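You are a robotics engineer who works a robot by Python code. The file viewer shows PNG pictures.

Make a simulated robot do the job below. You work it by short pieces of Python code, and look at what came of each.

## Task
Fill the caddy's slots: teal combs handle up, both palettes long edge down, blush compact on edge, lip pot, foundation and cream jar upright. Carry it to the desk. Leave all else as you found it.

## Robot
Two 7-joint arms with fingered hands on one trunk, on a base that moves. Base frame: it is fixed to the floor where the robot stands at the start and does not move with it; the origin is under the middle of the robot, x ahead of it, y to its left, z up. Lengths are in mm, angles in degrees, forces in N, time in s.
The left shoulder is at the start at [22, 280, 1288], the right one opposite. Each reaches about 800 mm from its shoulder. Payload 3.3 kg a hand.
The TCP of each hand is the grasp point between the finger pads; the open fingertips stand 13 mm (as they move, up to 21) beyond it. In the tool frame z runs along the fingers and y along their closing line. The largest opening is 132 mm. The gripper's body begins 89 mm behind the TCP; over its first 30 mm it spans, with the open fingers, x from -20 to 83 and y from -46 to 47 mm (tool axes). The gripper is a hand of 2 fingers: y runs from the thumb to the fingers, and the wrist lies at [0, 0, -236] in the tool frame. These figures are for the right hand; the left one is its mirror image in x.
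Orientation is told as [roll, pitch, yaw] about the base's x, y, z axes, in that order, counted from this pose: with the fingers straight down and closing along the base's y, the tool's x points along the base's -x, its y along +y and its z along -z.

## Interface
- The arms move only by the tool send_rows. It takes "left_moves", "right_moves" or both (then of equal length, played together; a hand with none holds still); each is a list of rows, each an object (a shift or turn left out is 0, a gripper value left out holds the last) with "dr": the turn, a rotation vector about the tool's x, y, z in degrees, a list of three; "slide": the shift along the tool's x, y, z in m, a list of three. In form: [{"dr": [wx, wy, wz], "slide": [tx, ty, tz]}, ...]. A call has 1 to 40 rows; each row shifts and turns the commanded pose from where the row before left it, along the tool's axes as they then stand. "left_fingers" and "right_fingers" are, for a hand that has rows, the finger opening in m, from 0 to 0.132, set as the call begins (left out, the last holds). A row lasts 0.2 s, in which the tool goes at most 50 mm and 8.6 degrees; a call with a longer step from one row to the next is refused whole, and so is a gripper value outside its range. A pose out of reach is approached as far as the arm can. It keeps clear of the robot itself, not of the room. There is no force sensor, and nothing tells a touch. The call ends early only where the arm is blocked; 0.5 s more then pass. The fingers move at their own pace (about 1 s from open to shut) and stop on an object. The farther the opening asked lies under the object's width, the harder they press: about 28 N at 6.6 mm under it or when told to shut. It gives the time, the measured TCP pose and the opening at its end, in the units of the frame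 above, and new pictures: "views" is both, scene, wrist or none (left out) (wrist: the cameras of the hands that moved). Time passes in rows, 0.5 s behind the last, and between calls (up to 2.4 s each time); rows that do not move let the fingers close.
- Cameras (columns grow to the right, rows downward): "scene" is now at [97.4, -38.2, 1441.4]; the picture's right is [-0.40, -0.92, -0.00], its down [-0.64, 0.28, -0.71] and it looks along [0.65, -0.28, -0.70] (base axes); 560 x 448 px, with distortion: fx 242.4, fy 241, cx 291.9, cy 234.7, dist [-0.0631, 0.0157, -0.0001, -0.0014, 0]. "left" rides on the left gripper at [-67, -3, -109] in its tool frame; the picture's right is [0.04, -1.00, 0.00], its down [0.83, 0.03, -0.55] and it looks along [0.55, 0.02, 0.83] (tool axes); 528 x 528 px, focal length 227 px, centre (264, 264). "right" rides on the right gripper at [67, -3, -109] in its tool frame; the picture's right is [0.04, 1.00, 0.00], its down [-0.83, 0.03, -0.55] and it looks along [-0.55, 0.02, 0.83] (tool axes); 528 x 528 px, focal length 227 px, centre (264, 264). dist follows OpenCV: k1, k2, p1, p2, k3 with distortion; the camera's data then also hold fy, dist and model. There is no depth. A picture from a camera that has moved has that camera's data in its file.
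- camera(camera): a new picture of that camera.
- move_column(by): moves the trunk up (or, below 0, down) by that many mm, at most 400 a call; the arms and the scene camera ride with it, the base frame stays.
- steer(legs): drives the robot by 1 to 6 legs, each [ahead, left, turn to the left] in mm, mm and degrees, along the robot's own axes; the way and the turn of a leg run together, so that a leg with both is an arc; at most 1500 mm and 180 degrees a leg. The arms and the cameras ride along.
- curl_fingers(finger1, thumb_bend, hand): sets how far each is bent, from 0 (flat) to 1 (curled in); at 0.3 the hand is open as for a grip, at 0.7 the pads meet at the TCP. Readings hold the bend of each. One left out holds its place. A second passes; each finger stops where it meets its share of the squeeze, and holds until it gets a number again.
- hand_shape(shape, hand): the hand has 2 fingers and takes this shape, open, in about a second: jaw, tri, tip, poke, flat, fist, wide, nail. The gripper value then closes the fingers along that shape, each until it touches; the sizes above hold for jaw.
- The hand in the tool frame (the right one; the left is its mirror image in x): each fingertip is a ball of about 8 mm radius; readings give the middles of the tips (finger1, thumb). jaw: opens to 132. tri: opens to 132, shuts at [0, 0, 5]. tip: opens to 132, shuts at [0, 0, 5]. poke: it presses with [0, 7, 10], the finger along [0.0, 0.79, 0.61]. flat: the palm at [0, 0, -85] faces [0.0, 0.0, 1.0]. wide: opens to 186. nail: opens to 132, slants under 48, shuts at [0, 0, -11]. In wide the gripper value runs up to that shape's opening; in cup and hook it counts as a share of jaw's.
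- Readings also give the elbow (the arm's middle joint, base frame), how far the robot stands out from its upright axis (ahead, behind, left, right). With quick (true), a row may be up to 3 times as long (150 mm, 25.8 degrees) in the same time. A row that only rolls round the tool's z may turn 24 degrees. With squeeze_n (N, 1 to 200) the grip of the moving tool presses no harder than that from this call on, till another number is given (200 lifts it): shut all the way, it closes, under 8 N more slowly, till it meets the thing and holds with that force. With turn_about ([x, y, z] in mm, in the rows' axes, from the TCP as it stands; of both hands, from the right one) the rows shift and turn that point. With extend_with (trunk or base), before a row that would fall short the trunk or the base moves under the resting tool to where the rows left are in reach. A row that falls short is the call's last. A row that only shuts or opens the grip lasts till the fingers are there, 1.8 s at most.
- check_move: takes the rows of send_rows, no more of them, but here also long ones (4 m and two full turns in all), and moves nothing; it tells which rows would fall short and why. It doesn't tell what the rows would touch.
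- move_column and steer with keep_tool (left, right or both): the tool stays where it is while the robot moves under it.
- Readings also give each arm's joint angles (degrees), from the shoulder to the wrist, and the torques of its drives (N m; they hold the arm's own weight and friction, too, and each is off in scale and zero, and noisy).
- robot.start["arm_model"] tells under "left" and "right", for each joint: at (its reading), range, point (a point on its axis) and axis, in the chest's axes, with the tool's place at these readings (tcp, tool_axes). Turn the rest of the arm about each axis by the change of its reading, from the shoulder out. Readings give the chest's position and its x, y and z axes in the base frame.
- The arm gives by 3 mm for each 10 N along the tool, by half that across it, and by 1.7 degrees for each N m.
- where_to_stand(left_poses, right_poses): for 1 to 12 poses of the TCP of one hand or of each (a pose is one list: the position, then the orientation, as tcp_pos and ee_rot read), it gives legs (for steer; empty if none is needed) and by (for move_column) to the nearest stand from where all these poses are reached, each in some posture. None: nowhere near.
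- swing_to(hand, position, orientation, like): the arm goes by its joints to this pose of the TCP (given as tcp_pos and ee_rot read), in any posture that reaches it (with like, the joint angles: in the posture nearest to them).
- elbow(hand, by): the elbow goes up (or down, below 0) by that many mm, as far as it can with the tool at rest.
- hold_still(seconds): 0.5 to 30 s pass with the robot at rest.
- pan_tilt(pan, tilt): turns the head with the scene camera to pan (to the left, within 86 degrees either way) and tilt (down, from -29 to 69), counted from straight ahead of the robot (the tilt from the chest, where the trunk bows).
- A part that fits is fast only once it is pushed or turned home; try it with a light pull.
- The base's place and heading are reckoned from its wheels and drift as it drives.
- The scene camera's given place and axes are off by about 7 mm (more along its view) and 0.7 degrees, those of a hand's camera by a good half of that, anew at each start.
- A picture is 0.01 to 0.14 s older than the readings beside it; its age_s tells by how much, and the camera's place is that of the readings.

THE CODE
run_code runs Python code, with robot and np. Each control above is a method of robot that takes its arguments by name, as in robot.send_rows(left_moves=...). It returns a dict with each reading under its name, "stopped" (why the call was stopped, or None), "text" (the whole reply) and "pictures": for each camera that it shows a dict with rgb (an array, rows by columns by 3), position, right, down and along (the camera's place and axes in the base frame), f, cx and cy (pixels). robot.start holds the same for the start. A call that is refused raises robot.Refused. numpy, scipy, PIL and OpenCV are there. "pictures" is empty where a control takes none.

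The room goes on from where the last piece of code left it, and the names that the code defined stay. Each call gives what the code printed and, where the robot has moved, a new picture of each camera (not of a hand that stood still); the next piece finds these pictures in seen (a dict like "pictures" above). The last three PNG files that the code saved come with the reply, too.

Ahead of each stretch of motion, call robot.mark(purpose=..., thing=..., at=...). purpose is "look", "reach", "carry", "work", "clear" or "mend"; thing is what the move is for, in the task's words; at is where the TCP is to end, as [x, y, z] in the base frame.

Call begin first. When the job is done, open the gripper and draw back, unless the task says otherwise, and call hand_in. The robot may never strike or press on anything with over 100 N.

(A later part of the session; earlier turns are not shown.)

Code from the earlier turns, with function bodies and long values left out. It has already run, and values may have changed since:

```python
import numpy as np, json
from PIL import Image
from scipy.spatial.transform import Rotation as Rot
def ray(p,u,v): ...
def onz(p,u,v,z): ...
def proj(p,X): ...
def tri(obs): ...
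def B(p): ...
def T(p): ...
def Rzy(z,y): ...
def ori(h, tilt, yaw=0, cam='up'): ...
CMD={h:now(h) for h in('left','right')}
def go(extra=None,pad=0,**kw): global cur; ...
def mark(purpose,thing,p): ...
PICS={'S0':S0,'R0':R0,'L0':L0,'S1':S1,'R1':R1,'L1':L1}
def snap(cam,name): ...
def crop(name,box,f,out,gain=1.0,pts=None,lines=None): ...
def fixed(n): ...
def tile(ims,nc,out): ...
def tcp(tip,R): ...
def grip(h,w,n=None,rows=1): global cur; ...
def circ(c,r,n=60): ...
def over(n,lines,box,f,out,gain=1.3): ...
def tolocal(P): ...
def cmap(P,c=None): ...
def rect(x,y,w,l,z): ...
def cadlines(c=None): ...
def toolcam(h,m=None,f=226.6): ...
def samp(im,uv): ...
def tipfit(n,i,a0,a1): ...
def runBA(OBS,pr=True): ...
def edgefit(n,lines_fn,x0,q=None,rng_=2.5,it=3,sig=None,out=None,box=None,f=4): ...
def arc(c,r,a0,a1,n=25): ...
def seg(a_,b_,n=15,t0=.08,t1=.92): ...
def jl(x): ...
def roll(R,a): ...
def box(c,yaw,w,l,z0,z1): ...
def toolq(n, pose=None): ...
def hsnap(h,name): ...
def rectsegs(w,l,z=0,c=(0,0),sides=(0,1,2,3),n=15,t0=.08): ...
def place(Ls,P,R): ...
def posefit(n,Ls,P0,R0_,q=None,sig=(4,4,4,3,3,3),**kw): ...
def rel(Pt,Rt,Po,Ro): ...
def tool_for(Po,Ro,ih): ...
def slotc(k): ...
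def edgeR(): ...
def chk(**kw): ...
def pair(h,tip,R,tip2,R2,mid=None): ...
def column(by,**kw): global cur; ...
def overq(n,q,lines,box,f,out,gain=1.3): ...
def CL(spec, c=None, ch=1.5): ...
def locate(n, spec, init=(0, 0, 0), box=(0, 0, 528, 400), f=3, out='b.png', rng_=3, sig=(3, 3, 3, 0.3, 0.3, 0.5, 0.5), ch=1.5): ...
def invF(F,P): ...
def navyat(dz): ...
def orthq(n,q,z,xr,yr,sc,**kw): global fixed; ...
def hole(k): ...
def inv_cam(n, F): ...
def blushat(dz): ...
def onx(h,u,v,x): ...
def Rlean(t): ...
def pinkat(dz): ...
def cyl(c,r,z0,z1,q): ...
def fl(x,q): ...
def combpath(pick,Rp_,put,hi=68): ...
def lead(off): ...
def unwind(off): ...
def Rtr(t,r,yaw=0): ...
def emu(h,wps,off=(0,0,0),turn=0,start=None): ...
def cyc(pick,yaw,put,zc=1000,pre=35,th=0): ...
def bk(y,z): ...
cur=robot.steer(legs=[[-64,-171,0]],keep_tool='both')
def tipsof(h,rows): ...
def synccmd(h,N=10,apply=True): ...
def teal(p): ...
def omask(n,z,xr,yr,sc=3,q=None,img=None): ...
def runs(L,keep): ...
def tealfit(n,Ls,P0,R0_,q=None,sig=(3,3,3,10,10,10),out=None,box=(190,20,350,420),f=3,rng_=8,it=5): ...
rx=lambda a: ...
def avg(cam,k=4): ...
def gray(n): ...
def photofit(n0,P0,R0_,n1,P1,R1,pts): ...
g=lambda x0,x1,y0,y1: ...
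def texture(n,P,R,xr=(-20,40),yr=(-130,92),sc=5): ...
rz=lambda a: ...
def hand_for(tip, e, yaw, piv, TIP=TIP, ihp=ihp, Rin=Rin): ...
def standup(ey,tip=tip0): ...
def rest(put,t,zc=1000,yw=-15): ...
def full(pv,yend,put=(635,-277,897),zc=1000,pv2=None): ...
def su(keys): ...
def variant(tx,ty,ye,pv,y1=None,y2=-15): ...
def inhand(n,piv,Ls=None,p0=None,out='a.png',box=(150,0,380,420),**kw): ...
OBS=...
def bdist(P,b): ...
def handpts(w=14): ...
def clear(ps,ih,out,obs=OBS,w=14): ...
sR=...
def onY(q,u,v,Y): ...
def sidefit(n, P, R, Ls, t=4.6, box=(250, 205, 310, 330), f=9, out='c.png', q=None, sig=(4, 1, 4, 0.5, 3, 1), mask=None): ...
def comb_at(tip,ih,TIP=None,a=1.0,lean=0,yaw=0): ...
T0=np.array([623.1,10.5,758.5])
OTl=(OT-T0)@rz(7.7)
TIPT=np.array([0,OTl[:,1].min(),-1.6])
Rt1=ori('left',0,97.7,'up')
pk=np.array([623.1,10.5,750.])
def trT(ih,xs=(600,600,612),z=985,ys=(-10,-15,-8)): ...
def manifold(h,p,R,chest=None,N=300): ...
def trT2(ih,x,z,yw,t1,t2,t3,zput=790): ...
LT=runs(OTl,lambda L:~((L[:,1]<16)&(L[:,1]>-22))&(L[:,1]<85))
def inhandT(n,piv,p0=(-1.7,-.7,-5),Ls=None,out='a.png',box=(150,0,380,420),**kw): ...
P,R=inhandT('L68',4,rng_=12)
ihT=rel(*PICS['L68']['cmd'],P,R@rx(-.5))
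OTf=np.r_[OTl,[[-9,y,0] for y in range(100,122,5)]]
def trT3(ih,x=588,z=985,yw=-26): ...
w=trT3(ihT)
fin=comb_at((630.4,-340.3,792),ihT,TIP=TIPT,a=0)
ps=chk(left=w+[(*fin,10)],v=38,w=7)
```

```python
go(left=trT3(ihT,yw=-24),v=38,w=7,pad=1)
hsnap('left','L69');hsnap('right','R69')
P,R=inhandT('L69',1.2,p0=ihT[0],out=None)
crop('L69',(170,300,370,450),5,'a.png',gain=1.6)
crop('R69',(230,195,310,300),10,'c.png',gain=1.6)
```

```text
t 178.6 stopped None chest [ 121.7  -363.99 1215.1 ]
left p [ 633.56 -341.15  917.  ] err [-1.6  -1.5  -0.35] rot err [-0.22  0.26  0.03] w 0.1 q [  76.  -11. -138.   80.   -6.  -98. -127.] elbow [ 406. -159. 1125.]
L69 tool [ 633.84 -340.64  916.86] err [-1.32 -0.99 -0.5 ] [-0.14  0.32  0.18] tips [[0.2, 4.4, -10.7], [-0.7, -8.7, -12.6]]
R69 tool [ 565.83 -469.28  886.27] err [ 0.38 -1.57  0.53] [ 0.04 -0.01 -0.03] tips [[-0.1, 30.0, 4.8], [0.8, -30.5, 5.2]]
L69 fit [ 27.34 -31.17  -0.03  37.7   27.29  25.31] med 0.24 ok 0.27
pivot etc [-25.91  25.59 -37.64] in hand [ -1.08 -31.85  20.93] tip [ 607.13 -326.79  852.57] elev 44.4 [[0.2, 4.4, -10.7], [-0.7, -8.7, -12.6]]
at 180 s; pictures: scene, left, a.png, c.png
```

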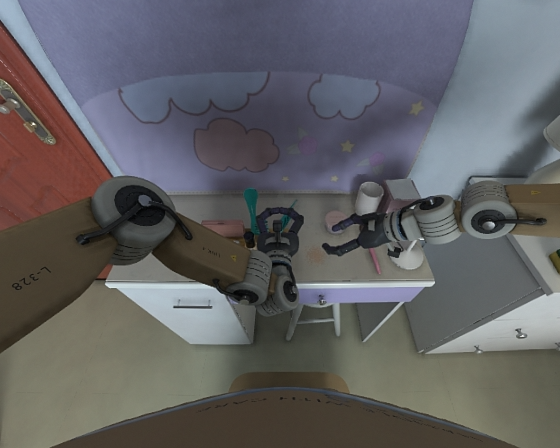

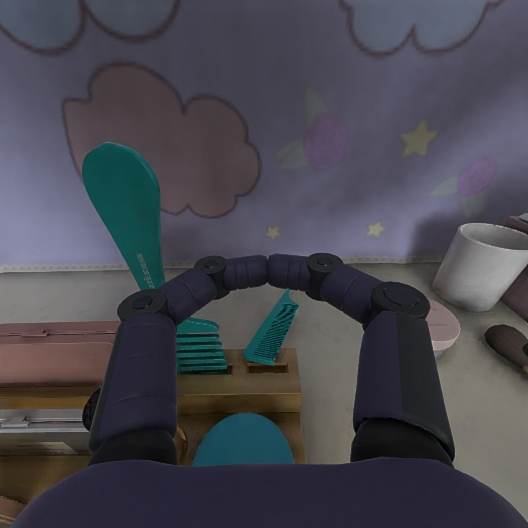

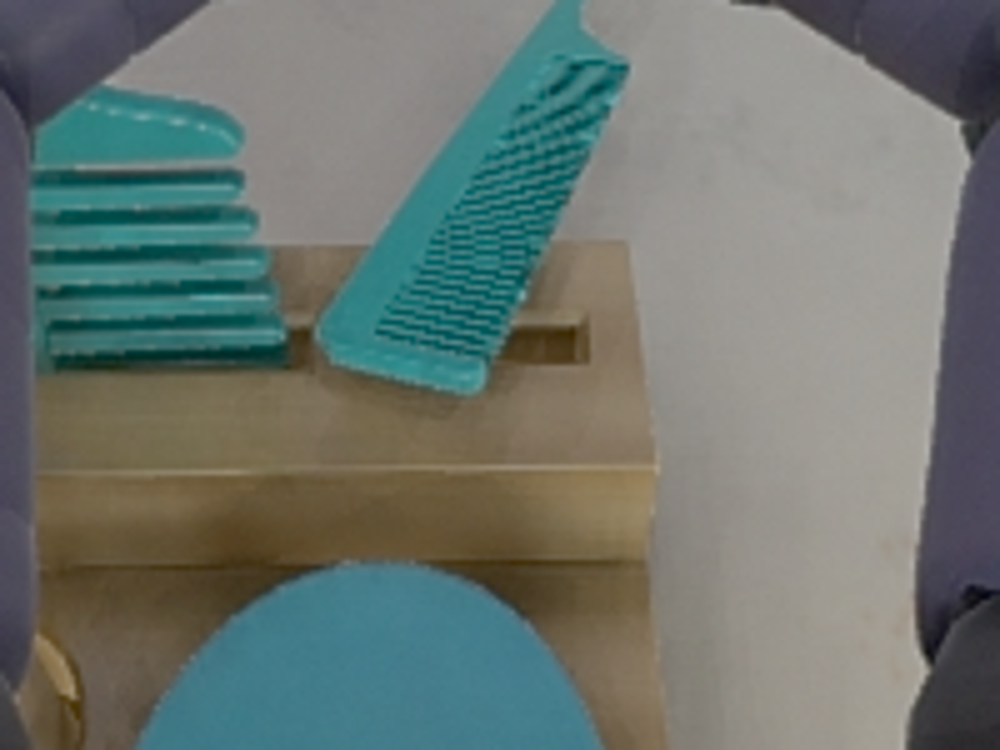

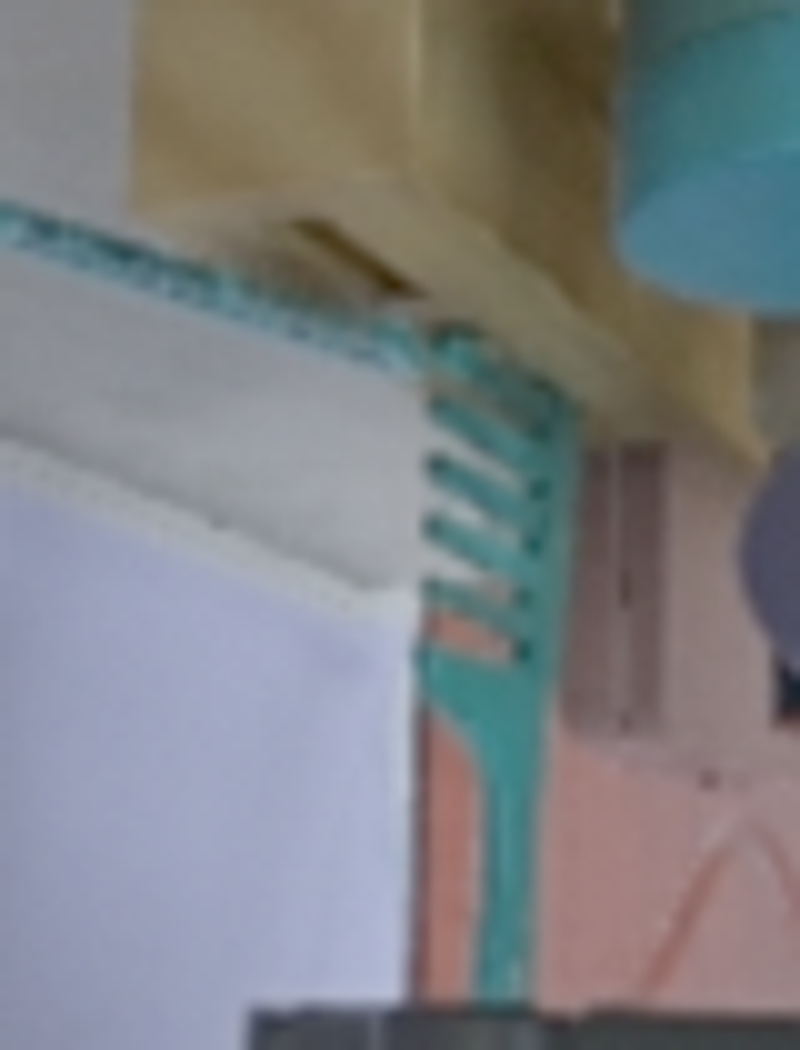

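```python
hsnap('left','L70');hsnap('right','R70');snap('scene','S70')
Image.fromarray(PICS['R70']['rgb']).resize((1056,1056),Image.BICUBIC).save('a.png')
crop('L70',(200,230,360,400),6,'b.png',gain=1.6)
crop('S70',(220,170,340,280),9,'c.png',gain=1.4)
```

```text
L70 tool [ 633.96 -340.47  916.82] err [-1.2  -0.82 -0.54] [-0.12  0.34  0.17] tips [[0.2, 4.4, -10.7], [-0.7, -8.7, -12.6]]
R70 tool [ 565.93 -469.24  886.28] err [ 0.47 -1.53  0.53] [ 0.05 -0.01 -0.02] tips [[-0.1, 30.0, 4.8], [0.8, -30.5, 5.2]]
at 183 s; pictures: a.png, b.png, c.png
```

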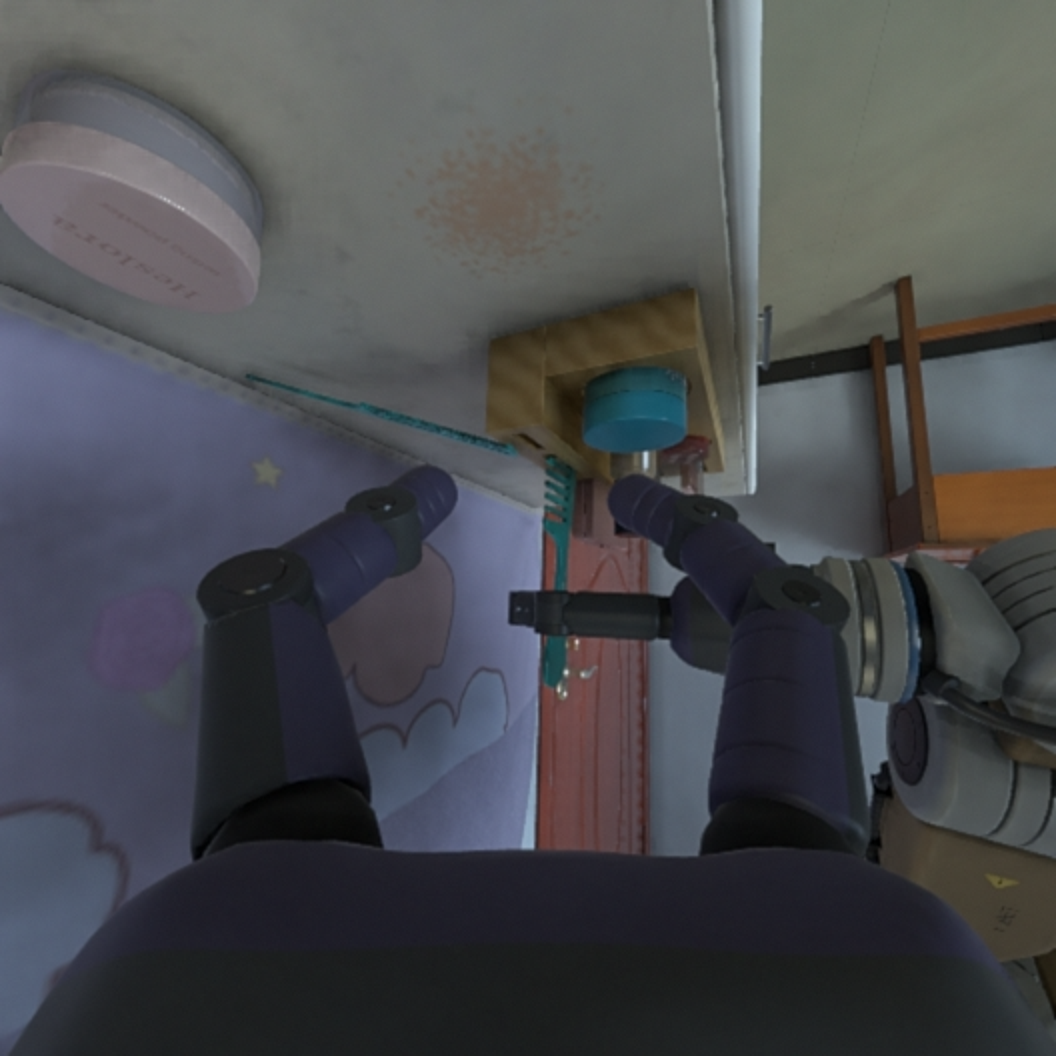

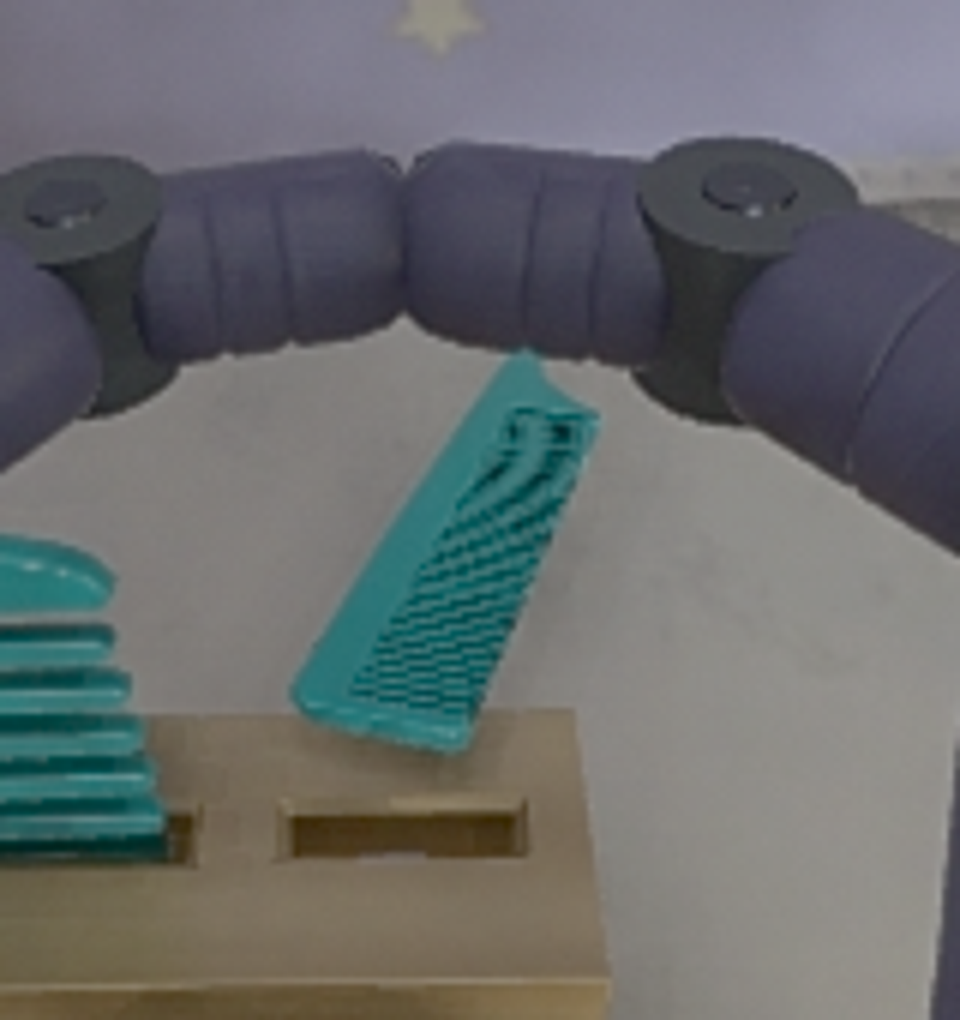

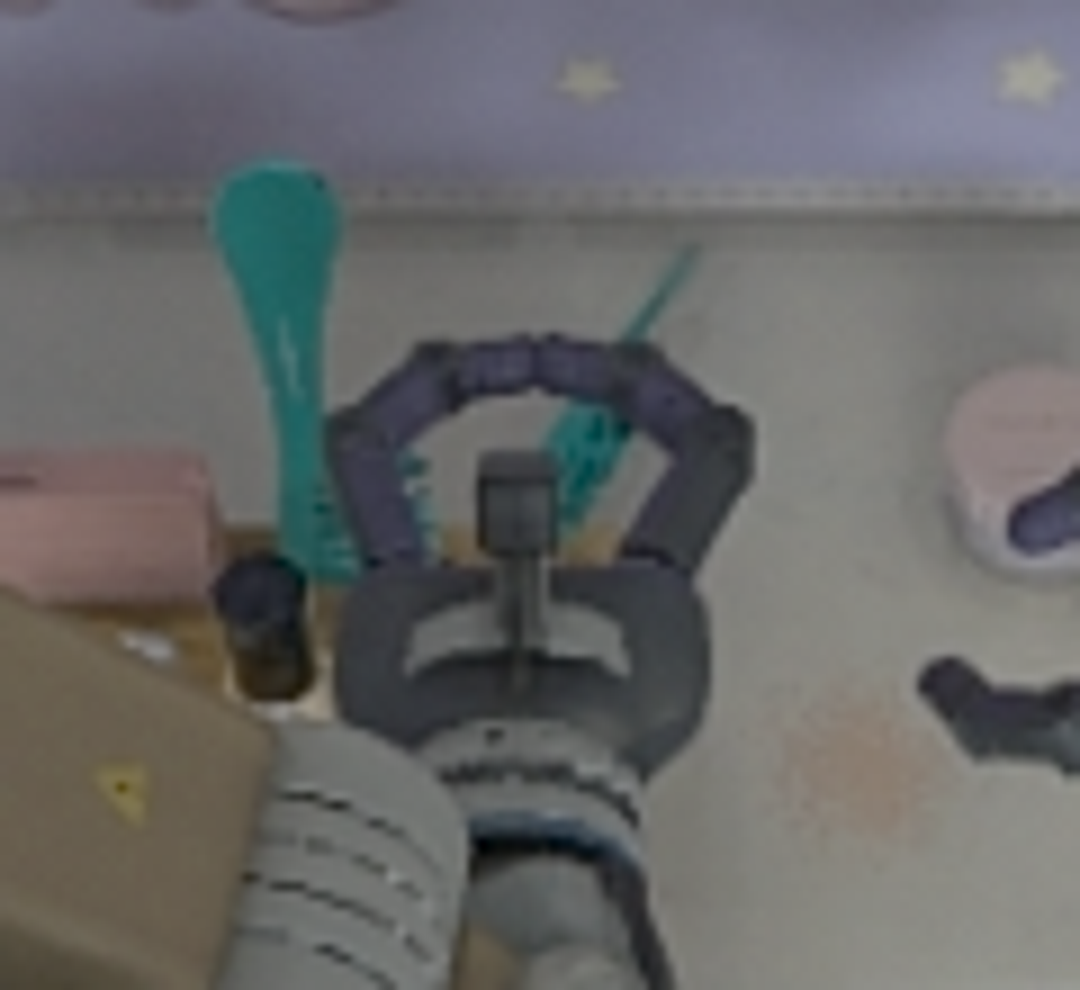

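```python
hsnap('left','L71');hsnap('right','R71');snap('scene','S71')
crop('R71',(80,140,330,280),4,'a.png',gain=1.5)
crop('L71',(200,230,360,400),6,'b.png',gain=1.6)
crop('S71',(220,170,340,280),9,'c.png',gain=1.4)
```

```text
L71 tool [ 633.96 -340.47  916.82] err [-1.2  -0.82 -0.54] [-0.12  0.34  0.17] tips [[0.2, 4.4, -10.7], [-0.7, -8.7, -12.6]]
R71 tool [ 565.93 -469.24  886.28] err [ 0.47 -1.53  0.53] [ 0.05 -0.01 -0.02] tips [[-0.1, 30.0, 4.8], [0.8, -30.5, 5.2]]
at 183 s; pictures: a.png, b.png, c.png
```

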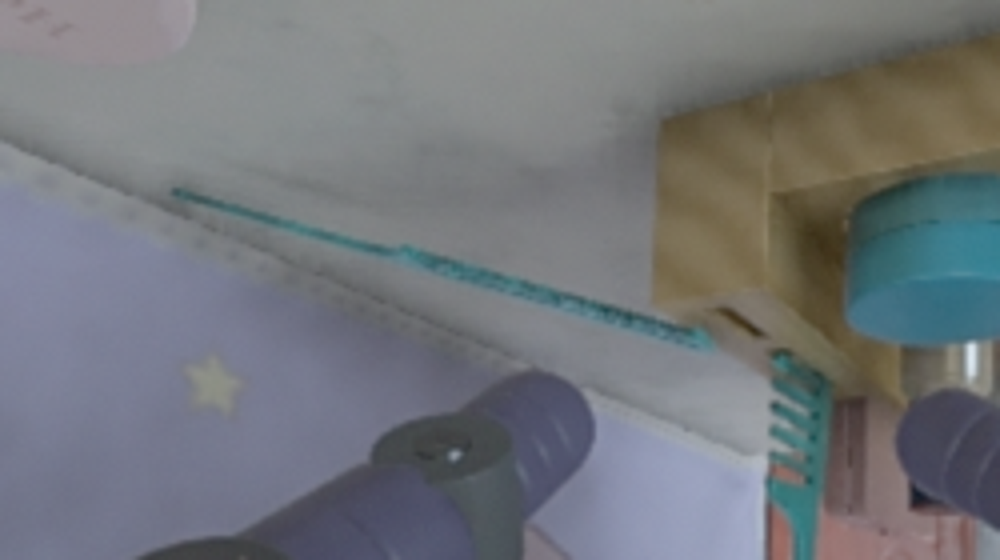

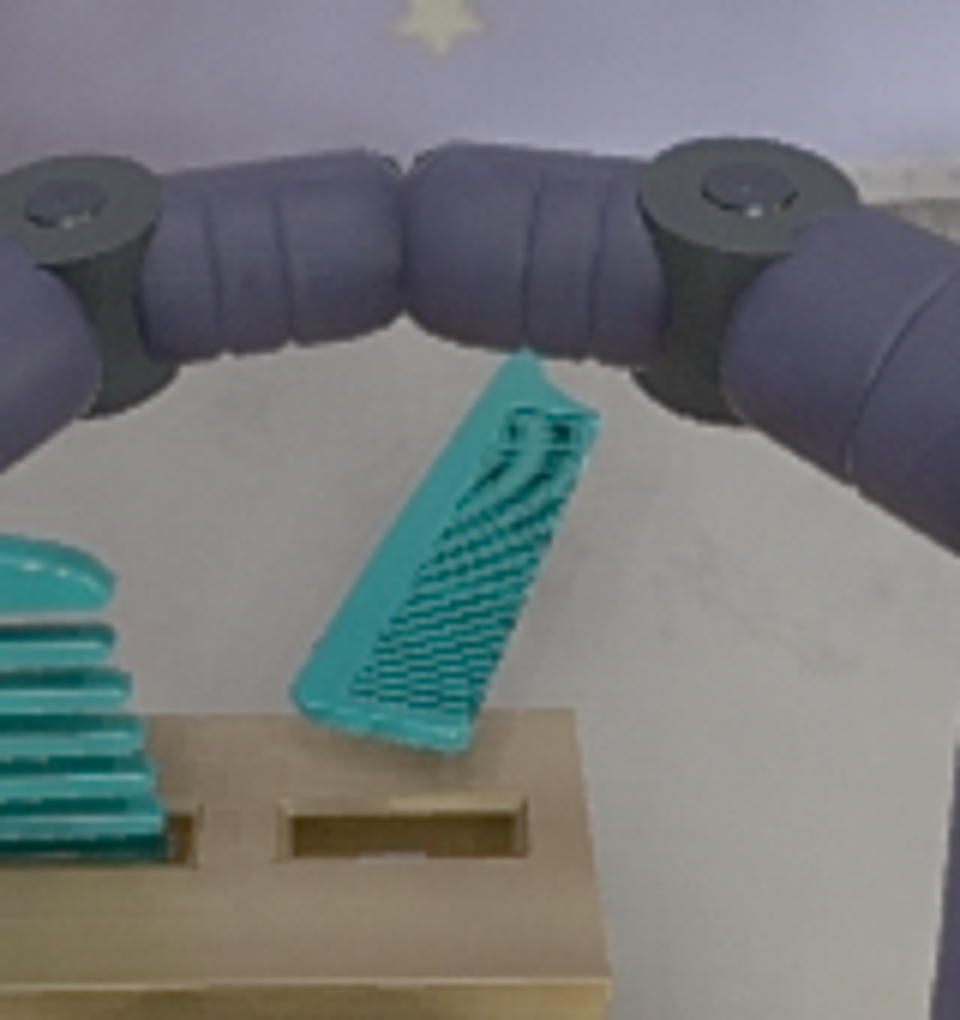

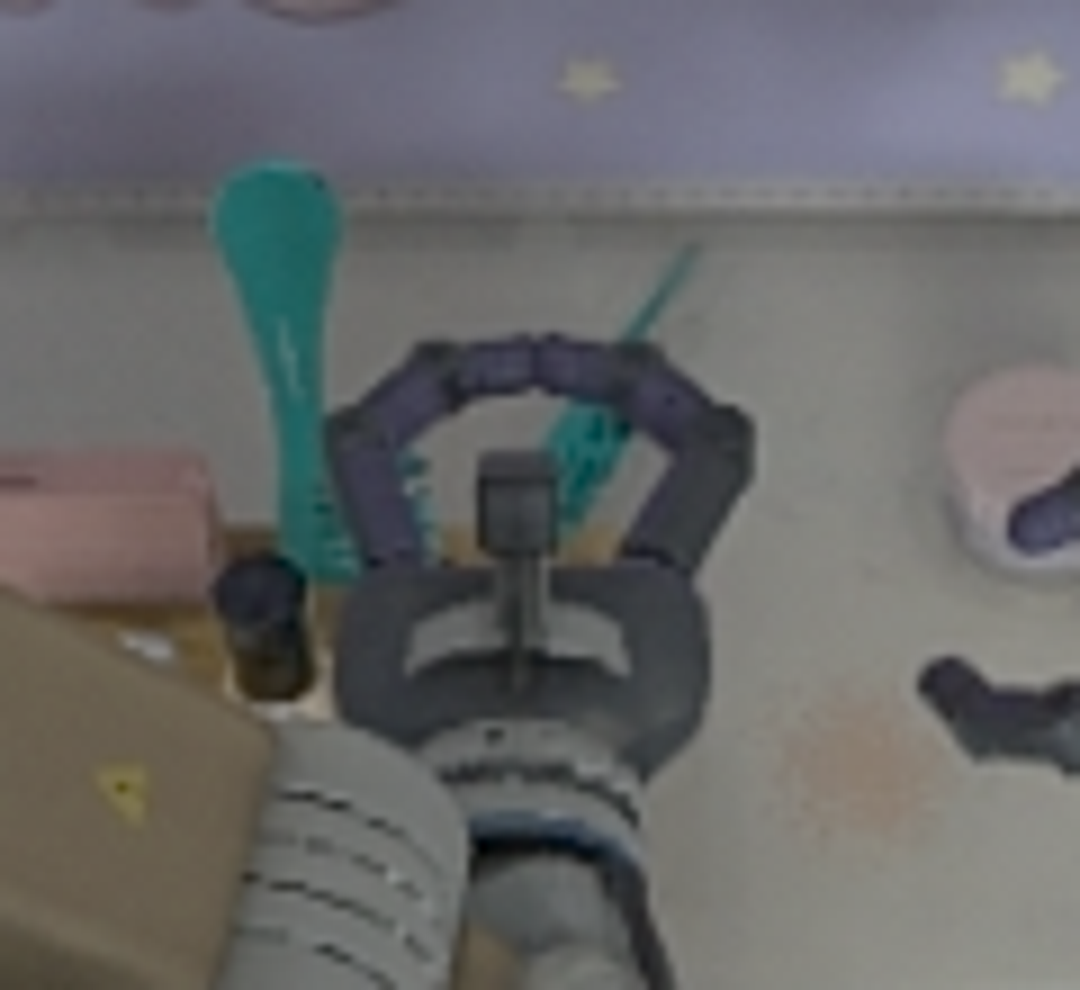

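```python
qL,qR,qS=toolq('L71'),toolq('R71'),fixed('S71')
FL,xL=locate('L71',[('uBL','uBR',.79,.83,4),('uBL','uBR',.95,.99,4),('uFR','uBR',.1,.9,8),('uFL','uFR',.76,.97,10),('cMR','uFR',.1,.9,5),('cFR','cMR',.3,.9,8),('tail','F'),('tail','B'),('tail','L'),('tail','R')],init=(1,1,1),box=(180,330,330,460),f=6,out=None,rng_=3,sig=(2,2,.5,.05,.05,.3,.5));print(FL(slotc('tail')))
FR,xR=locate('R71',sR,box=(230,130,380,300),f=6,out=None);print(FR(slotc('tail')))
tipS=(220+697/9-.5,170+245/9-.5);tipR=(80+172/4-.5,140+190/4-.5)
X,r_=tri([(qS,*tipS),(qR,*tipR)]);print('tail tip',T(X),r_,T(onz(qR,*tipR,758)),T(onz(qS,*tipS,758)))
a=np.array([.92,-.28,-.28]);a/=np.linalg.norm(a);xx=np.cross(a,[0,0,1]);xx/=np.linalg.norm(xx);R0c=np.c_[xx,a,np.cross(xx,a)]
LT2=runs(OTl,lambda L:(L[:,1]<28))
Pc,Rc=tealfit('L71',LT2,np.array([641,-337,821.])+93*a,R0c,out='a.png',box=(220,270,330,380),f=8,sig=(6,6,6,6,6,6))
print(Pc,Rc,'end',Pc+Rc@TIPT,'tail',Pc+Rc@[-9,121,-3])
overq('R71',qR,[(OTl+[0,0,z])@Rc.T+Pc+FR(slotc('tail'))-FL(slotc('tail')) for z in (0,-3.3)],(110,170,280,240),6,'b.png')
print([k for k in PICS if k[0]=='S'])
```

```text
fit [ 1.57  1.5   1.21 -0.   -0.01 -0.09 -0.27] med 0.21930798087830017 ok 0.99
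[ 632.1  -338.67  817.  ]
fit [-0.27  0.01  1.09 -0.04 -0.06 -0.03  1.5 ] med 0.16907411112237253 ok 0.88
[ 630.35 -340.09  816.99]
tail tip [ 837.91 -394.03  758.22] [0.4, 0.4] [ 837.68 -393.87  758.  ] [ 838.59 -394.23  758.  ]
L71 fit [-0.24 -0.2   3.8  -3.32  1.23 -1.8 ] med 0.11 ok 1.0
[ 726.19 -363.2   798.8 ] [[-0.32  0.9   0.29]
 [-0.95 -0.32 -0.03]
 [ 0.06 -0.28  0.96]] end [ 641.36 -332.82  823.59] tail [ 837.47 -393.85  761.3 ]
['S0', 'S1', 'S2', 'S3', 'S6', 'S8', 'S12', 'S15', 'S16', 'S20', 'S32', 'S35', 'S39', 'S42', 'S45', 'S46', 'S47', 'S50', 'S51', 'S54', 'S59', 'S60', 'S65', 'S70', 'S71']
at 183 s; pictures: a.png, b.png
```

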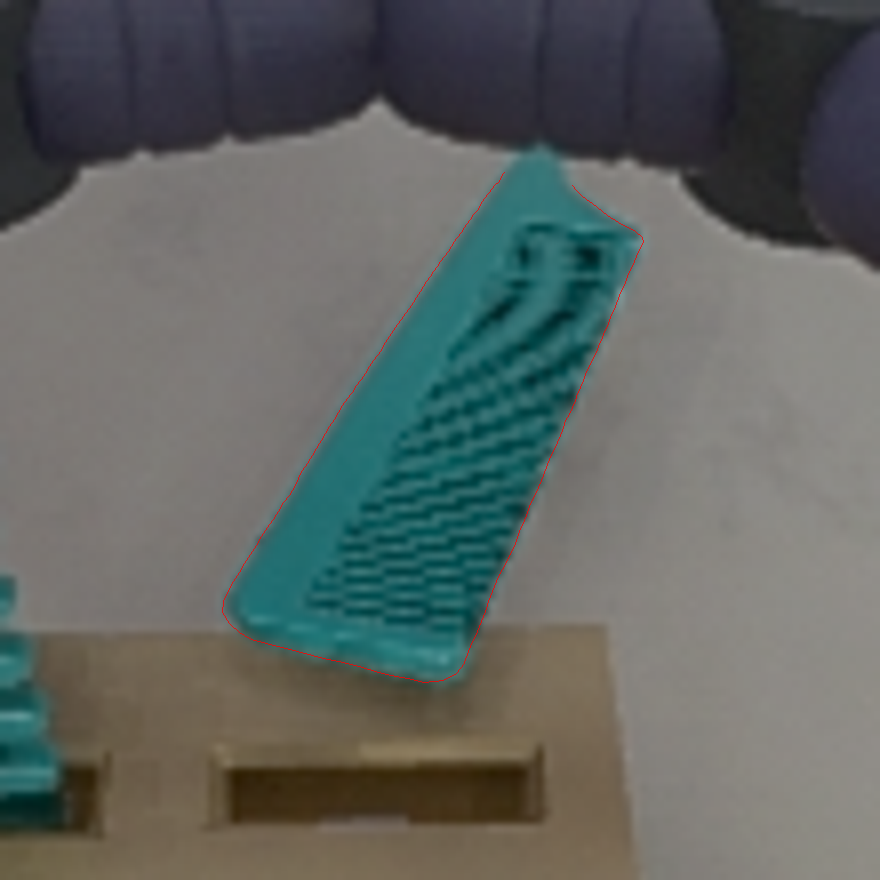

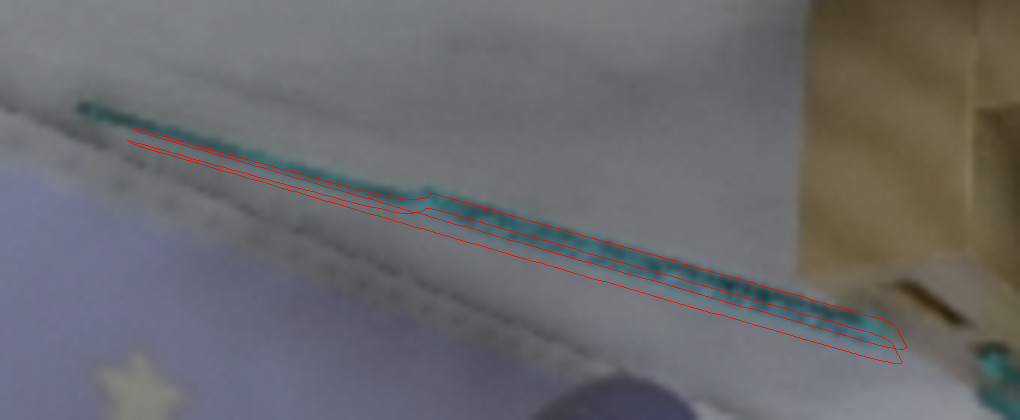

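```python
ims=[]
for n in ('S0','S3','S16','S35','S45','S71'):
    u,v=proj(fixed(n),B([680,-620,830]))[0].astype(int);ims.append(crop(n,(u-80,v-70,u+80,v+70),3,'a.png',gain=1.3))
tile(ims,3,'a.png')
# finger joints of the right hand (jaw, opening 44)
c=toolcam('right')
for nm,(u,v) in dict(d1=(190,252),d2=(352,255),k1=(127,287),k2=(400,296)).items():
    o,d=ray(c,u,v);print(nm,[(o+d*(x-o[0])/d[0]).round(1) for x in (9,12)])
print(cur['stands out'],T(cur['chest position']),cur['robot x, y, heading'],cur['trunk travel left (down, up)'])
```

```text
d1 [array([  9. , -37.7, -17.4]), array([ 12. , -36. , -22.3])]
d2 [array([  9. ,  42.8, -14.7]), array([ 12. ,  40.4, -19.8])]
k1 [array([  9. , -54.5, -44.8]), array([ 12. , -51.9, -48.3])]
k2 [array([  9. ,  52. , -45.1]), array([ 12. ,  49. , -48.6])]
[520.0, 305.0, 340.0, 531.0] [ 121.7  -363.99 1215.1 ] [-24.6, -377.7, -21.9] [-500.0, 261.0]
at 183 s; pictures: a.png
```

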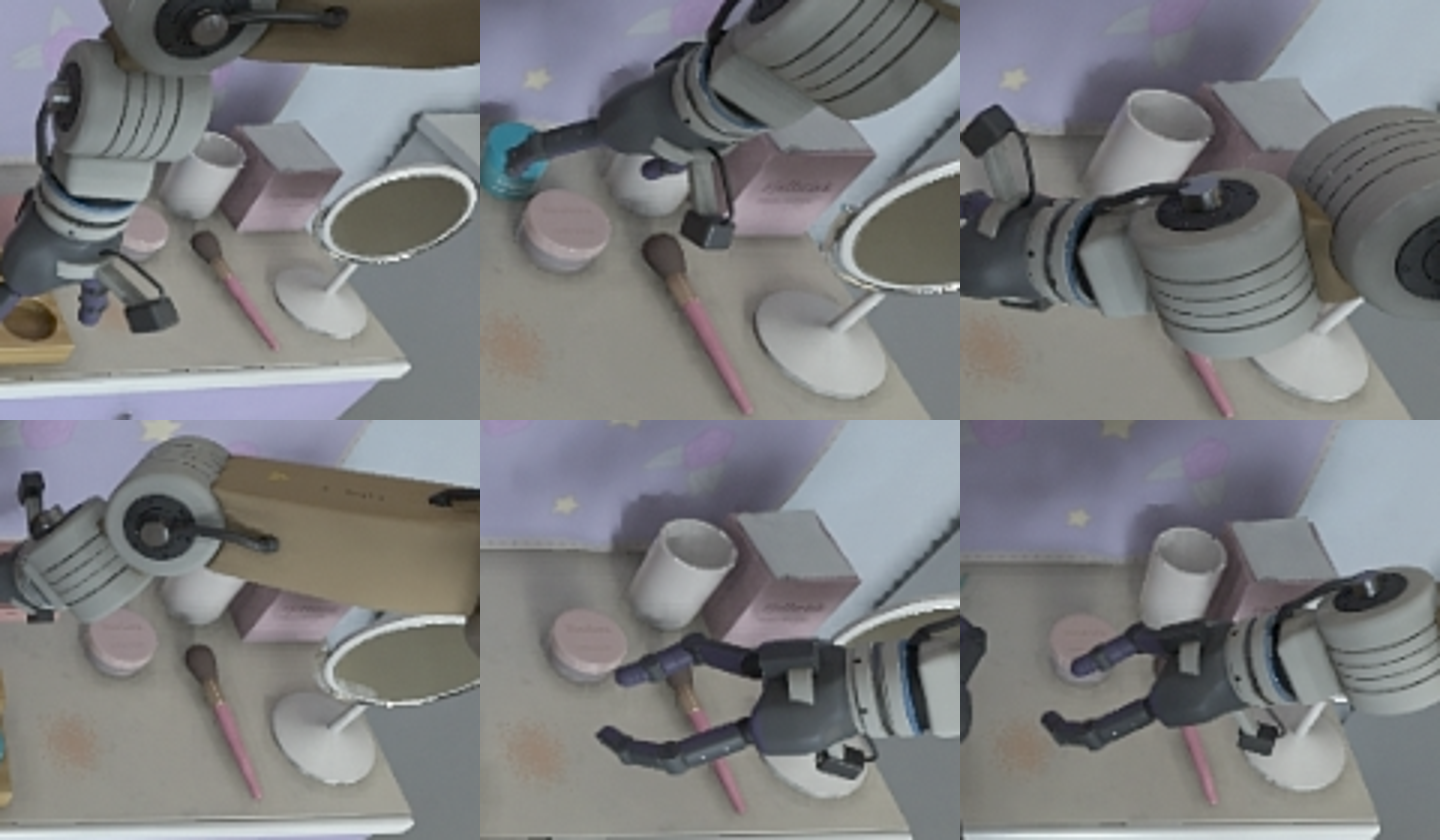

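```python
# comb pose in the caddy frame, refined on the side view
PcT=Pc+slotc('tail')-FL(slotc('tail'))+[0.6,0,-2.2];RcT=Rc.copy()
overq('R71',qR,[(OTf[:len(OTl)]+[0,0,z])@RcT.T+PcT+FR(slotc('tail'))-slotc('tail') for z in (0,-3.3)],(110,170,280,240),6,'b.png')
def pickpose(s,az,dip):
    c=PcT+RcT@[-1,TIPT[1]+s,-1.6];z=np.array([np.cos(np.radians(az))*np.cos(np.radians(dip)),np.sin(np.radians(az))*np.cos(np.radians(dip)),-np.sin(np.radians(dip))])
    R=Rzy(z,RcT[:,2]-z*(z@RcT[:,2]));return tcp(c,R),R,c
for az in (45,55):
    p,R,c=pickpose(85,az,26);print(az,p,R.round(2).tolist(),'angle',np.degrees(np.arccos(R[:,2]@RcT[:,1])).round(),'roll',np.degrees(np.arcsin(R[:,2]@RcT[:,2])).round())
    pre=p-45*(R[:,2]-RcT[:,2]*(R[:,2]@RcT[:,2]))
    Rcr=ori('right',45,90,'down')
    w=[(pre,R),(p,R),(p+[-5,-10,45],R),(np.array([620,-430,900.]),ori('right',58,62,'down')),(np.array([560,-400,900.]),ori('right',45,65,'down')),(np.array([630,-345,915.]),Rcr),(np.array([630,-345,865.]),Rcr),(np.array([600,-380,870.]),Rcr),(np.array([588,-350,780.]),Rcr)]
    for off in ((0,0,0),(0,0,-60),(0,0,-120),(40,0,-60)): print(off,emu('right',w,off))
```

```text
45 [ 714.46 -364.07  798.36] [[-0.61, 0.47, 0.64], [0.76, 0.14, 0.64], [0.21, 0.87, -0.44]] angle 61.0 roll -15.0
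(0, 0, 0) ok
(0, 0, -60) ok
(0, 0, -120) ok
(40, 0, -60) ok
55 [ 715.06 -364.57  798.36] [[-0.72, 0.46, 0.52], [0.65, 0.19, 0.74], [0.24, 0.87, -0.44]] angle 70.0 roll -17.0
(0, 0, 0) 2:the arm is stretched 3.0/0.0
(0, 0, -60) ok
(0, 0, -120) ok
(40, 0, -60) ok
at 183 s; pictures: scene, b.png
```

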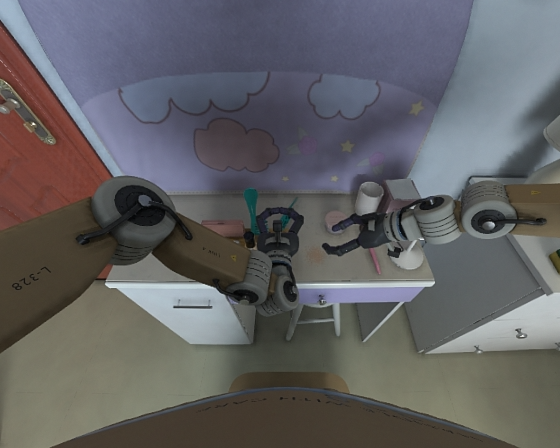

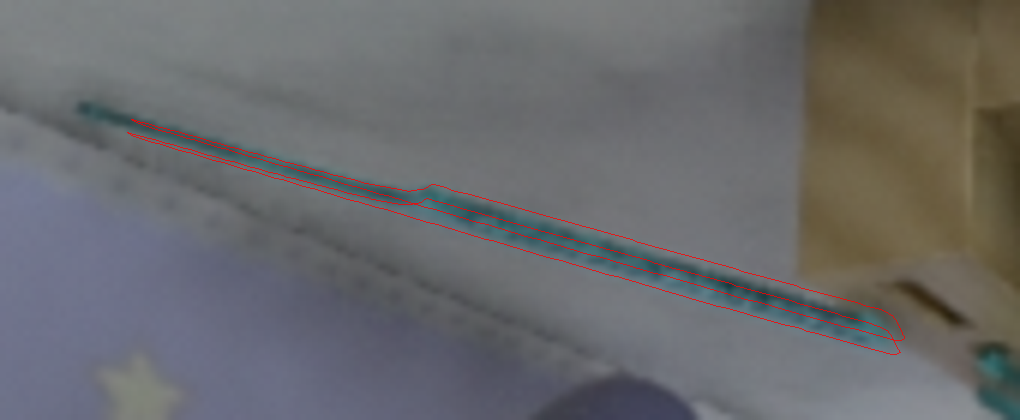

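```python
synccmd('right');synccmd('left')
pP,RP,cP=pickpose(82,46,26)
d_=RP[:,2]-RcT[:,2]*(RP[:,2]@RcT[:,2]);d_/=np.linalg.norm(d_)
preP=pP-42*d_;print(pP,preP)
pL,RL=CMD['left'];RLs=ori('left',68,-20,'up');pLs=np.array([545,-270,930.])
wl=[(pL+[-45,0,4],ori('left',84,-4,'up')),(pLs,RLs)]
Rm=Rot.from_rotvec(Rot.from_matrix(RP@CMD['right'][1].T).as_rotvec()*.55).as_matrix()@CMD['right'][1]
wr=[(np.array([625,-455,862.]),Rm),(preP,RP)]
ps=chk(left=wl,right=wr,w=9 if False else 8)
def handpts(w=14,jaw=False,h='left'):
    c=[]
    for s in (1,-1):
        J=[np.array([0,s*w,5.]),np.array([0,s*(w*.85+15),-17.]),np.array([0,s*(w*.55+36),-45.]),np.array([0,s*36,-95.])] if jaw else [np.array([0,s*w,-11.]),np.array([0,s*(w+22),-18.]),np.array([0,s*(w+38),-48.]),np.array([0,s*36,-95.])]
        for i in range(3):
            for t in np.linspace(0,1,5): c.append(np.r_[J[i]+(J[i+1]-J[i])*t,(9,13,15)[i]])
    for z in (-130,-160,-190,-236): c.append([0,0,z,50])
    c.append([-65 if h=='left' else 65,0,-112,24])
    return np.array(c)
OBS.update(table=((503,-800,700),(860,143,755.5)),powder=((672,-552,756),(752,-472,795)),cup=((735,-660,756),(815,-580,865)),mirror=((570,-800,756),(640,-640,982)))
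def clear(ps,ih=None,out=None,obs=OBS,lim=35,**kw):
    H=handpts(**kw);res={}
    for i,(p,Rt) in enumerate(ps):
        C=(out@ih[1].T+ih[0])@Rt.T+p if out is not None else None;Hh=H[:,:3]@Rt.T+p
        for k,b in obs.items():
            d=np.linalg.norm(np.maximum(np.maximum(np.array(b[0])-Hh,Hh-np.array(b[1])),0),axis=1)-H[:,3]
            for nm,v in (('comb',bdist(C,b) if C is not None else 999),('hand',d.min())):
                if v<res.get((nm,k),(999,))[0]: res[nm,k]=(round(float(v),1),i)
    print({k:v for k,v in res.items() if v[0]<lim})
clear(ps['left'],w=8);clear(ps['right']+[(pP,RP)],w=21,jaw=True,h='right')
def between(psl,psr,kl,kr):
    HL,HR=handpts(**kl),handpts(**kr);o=[]
    for (p,R),(q_,S) in zip(psl,psr):
        a=HL[:,:3]@R.T+p;b=HR[:,:3]@S.T+q_;o.append((np.linalg.norm(a[:,None]-b,axis=2)-HL[:,3:]-HR[:,3]).min().round())
    print('hand to hand',o)
between(ps['left'],ps['right'],dict(w=8),dict(w=25,jaw=True,h='right'))
```

```text
right shift [-0. -0. -0.] turn [0.0, -0.0, -0.0] tips [  0.1  30.1   4.9   0.  -31.1   5.1] rms 0.23
left shift [ 0.02 -0.21  0.13] turn [-0.02, 0.04, 0.05] tips [ -0.    4.  -11.   -0.2  -7.8 -12.1] rms 0.26
[ 711.8  -363.15  799.21] [ 681.34 -390.9   807.31]
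16 rows: ok
{('hand', 'wide'): (8.9, 0)}
{('hand', 'rear'): (21.7, 16), ('hand', 'jar'): (32.2, 16), ('hand', 'table'): (6.9, 16), ('hand', 'powder'): (27.9, 16), ('hand', 'mirror'): (6.9, 8)}
hand to hand [np.float64(56.0), np.float64(51.0), np.float64(47.0), np.float64(46.0), np.float64(52.0), np.float64(61.0), np.float64(74.0), np.float64(87.0), np.float64(97.0), np.float64(106.0), np.float64(116.0), np.float64(121.0), np.float64(117.0), np.float64(113.0), np.float64(111.0), np.float64(111.0)]
at 183 s; pictures: scene
```

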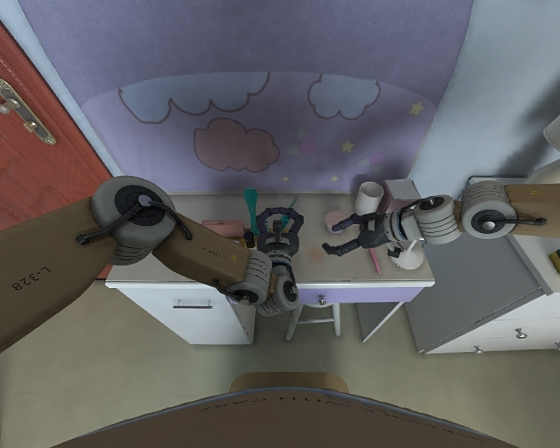

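```python
pP,RP,cP=pickpose(82,46,27)
d_=RP[:,2]-RcT[:,2]*(RP[:,2]@RcT[:,2]);d_/=np.linalg.norm(d_);preP=pP-40*d_
Rm=Rot.from_rotvec(Rot.from_matrix(RP@CMD['right'][1].T).as_rotvec()*.55).as_matrix()@CMD['right'][1]
wr=[(np.array([610,-428,858.]),Rm),(preP,RP)]
ps=chk(left=wl,right=wr);clear(ps['right']+[(pP,RP)],w=20,jaw=True,h='right');between(ps['left'],ps['right'],dict(w=8),dict(w=25,jaw=True,h='right'))
mark('mend','teal tail comb',pP)
go(left=wl,right=wr,extra=dict(right_fingers=0.022),pad=1)
hsnap('left','L72');hsnap('right','R72')
qR=toolq('R72')
comb=[(OTl+[0,0,z])@RcT.T+PcT for z in (0,-3.3)]
overq('R72',qR,comb+cadlines(),(100,100,428,428),3,'a.png',gain=1.5)
```

```text
16 rows: ok
{('hand', 'rear'): (21.8, 16), ('hand', 'jar'): (33.2, 16), ('hand', 'table'): (8.6, 16), ('hand', 'powder'): (29.4, 16), ('hand', 'mirror'): (28.4, 6)}
hand to hand [np.float64(55.0), np.float64(48.0), np.float64(40.0), np.float64(35.0), np.float64(36.0), np.float64(41.0), np.float64(50.0), np.float64(60.0), np.float64(68.0), np.float64(81.0), np.float64(96.0), np.float64(106.0), np.float64(106.0), np.float64(105.0), np.float64(107.0), np.float64(110.0)]
t 187.1 stopped None chest [ 121.44 -361.41 1218.5 ]
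left p [ 543.28 -270.3   931.6 ] err [-1.72 -0.3   1.6 ] rot err [ 0.   -0.11 -0.11] w 0.1 q [ 100.    3. -144.  127.  -29.  -89. -100.] elbow [ 431.  -84. 1238.]
right p [ 683.86 -389.75  807.8 ] err [ 1.15 -0.32  0.76] rot err [ 0.19  0.05 -0.03] w 21.7 q [ 52.  17. -85.  61.  -2.  -3.  74.] elbow [ 356. -704. 1040.]
L72 tool [ 544.04 -270.51  931.33] err [-0.96 -0.51  1.33] [ 0.1  -0.11  0.04] tips [[0.2, 4.4, -10.7], [-0.7, -8.7, -12.6]]
R72 tool [ 683.46 -389.56  807.8 ] err [ 0.76 -0.14  0.76] [ 0.16  0.13 -0.03] tips [[0.3, 17.8, 5.0], [-0.3, -18.9, 4.1]]
at 187 s; pictures: scene, right, left, a.png
```

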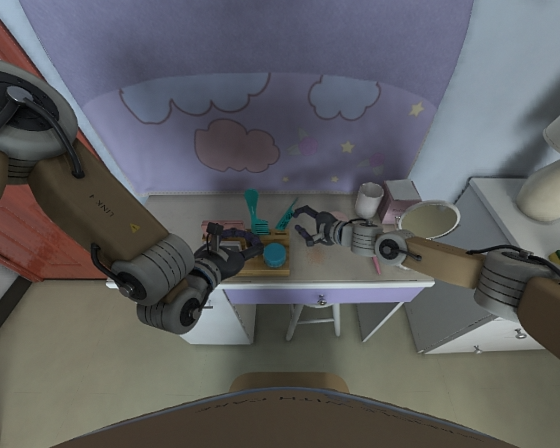

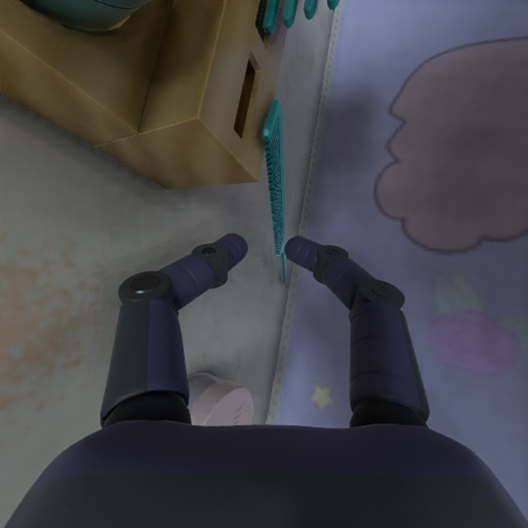

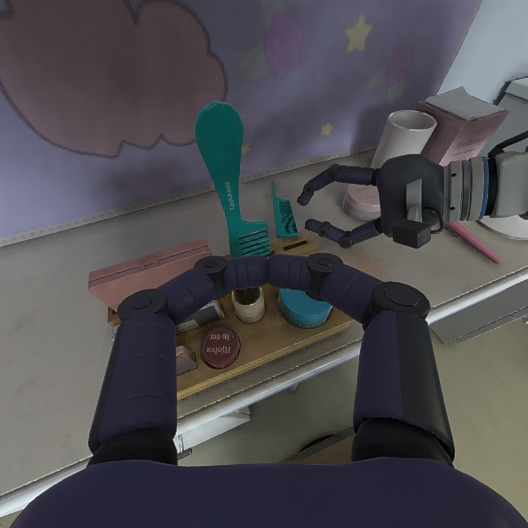

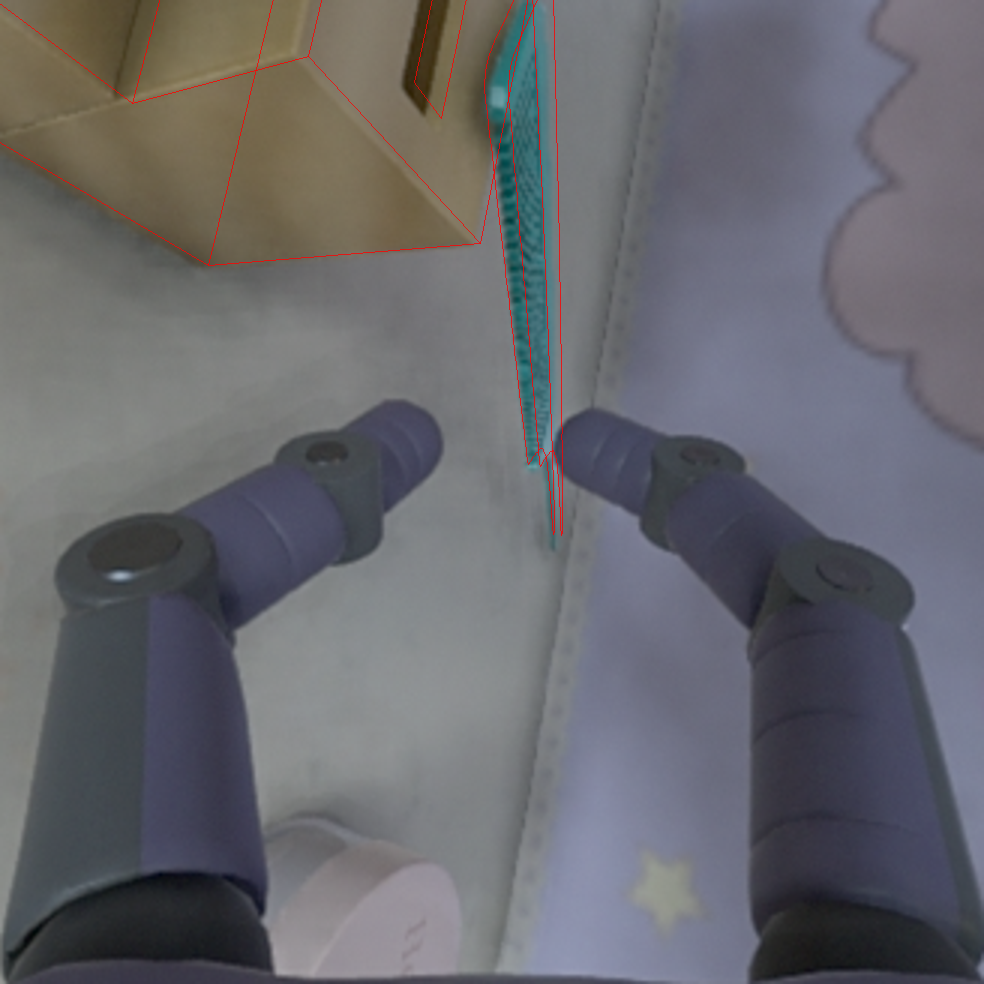

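```python
go(right=[(pP-[0.7,0,0.5],RP,14)])
hsnap('right','R73');hsnap('left','L73')
qR=toolq('R73')
a=overq('R73',qR,comb,(200,130,330,320),5,'a.png',gain=1.5);b=crop('R73',(200,130,330,320),5,'a.png',gain=1.5);tile([a,b],2,'a.png')
crop('L73',(240,160,380,270),7,'b.png',gain=1.5,pts=proj(toolq('L73'),B(cP)))
```

```text
t 188.5 stopped None chest [ 121.55 -361.15 1218.5 ]
right p [ 711.66 -362.85  798.8 ] err [0.53 0.27 0.02] rot err [ 0.19  0.05 -0.03] w 21.7 q [ 54.   6. -84.  41.  -3.   5.  73.] elbow [ 367. -644. 1045.]
R73 tool [ 712.55 -362.93  798.4 ] err [ 1.42  0.19 -0.39] [ 0.12  0.12 -0.02] tips [[0.3, 17.8, 5.0], [-0.3, -18.9, 4.1]]
L73 tool [ 544.08 -270.3   931.25] err [-0.92 -0.3   1.25] [ 0.1  -0.12  0.03] tips [[0.2, 4.4, -10.7], [-0.7, -8.7, -12.6]]
at 189 s; pictures: scene, right, a.png, b.png
```

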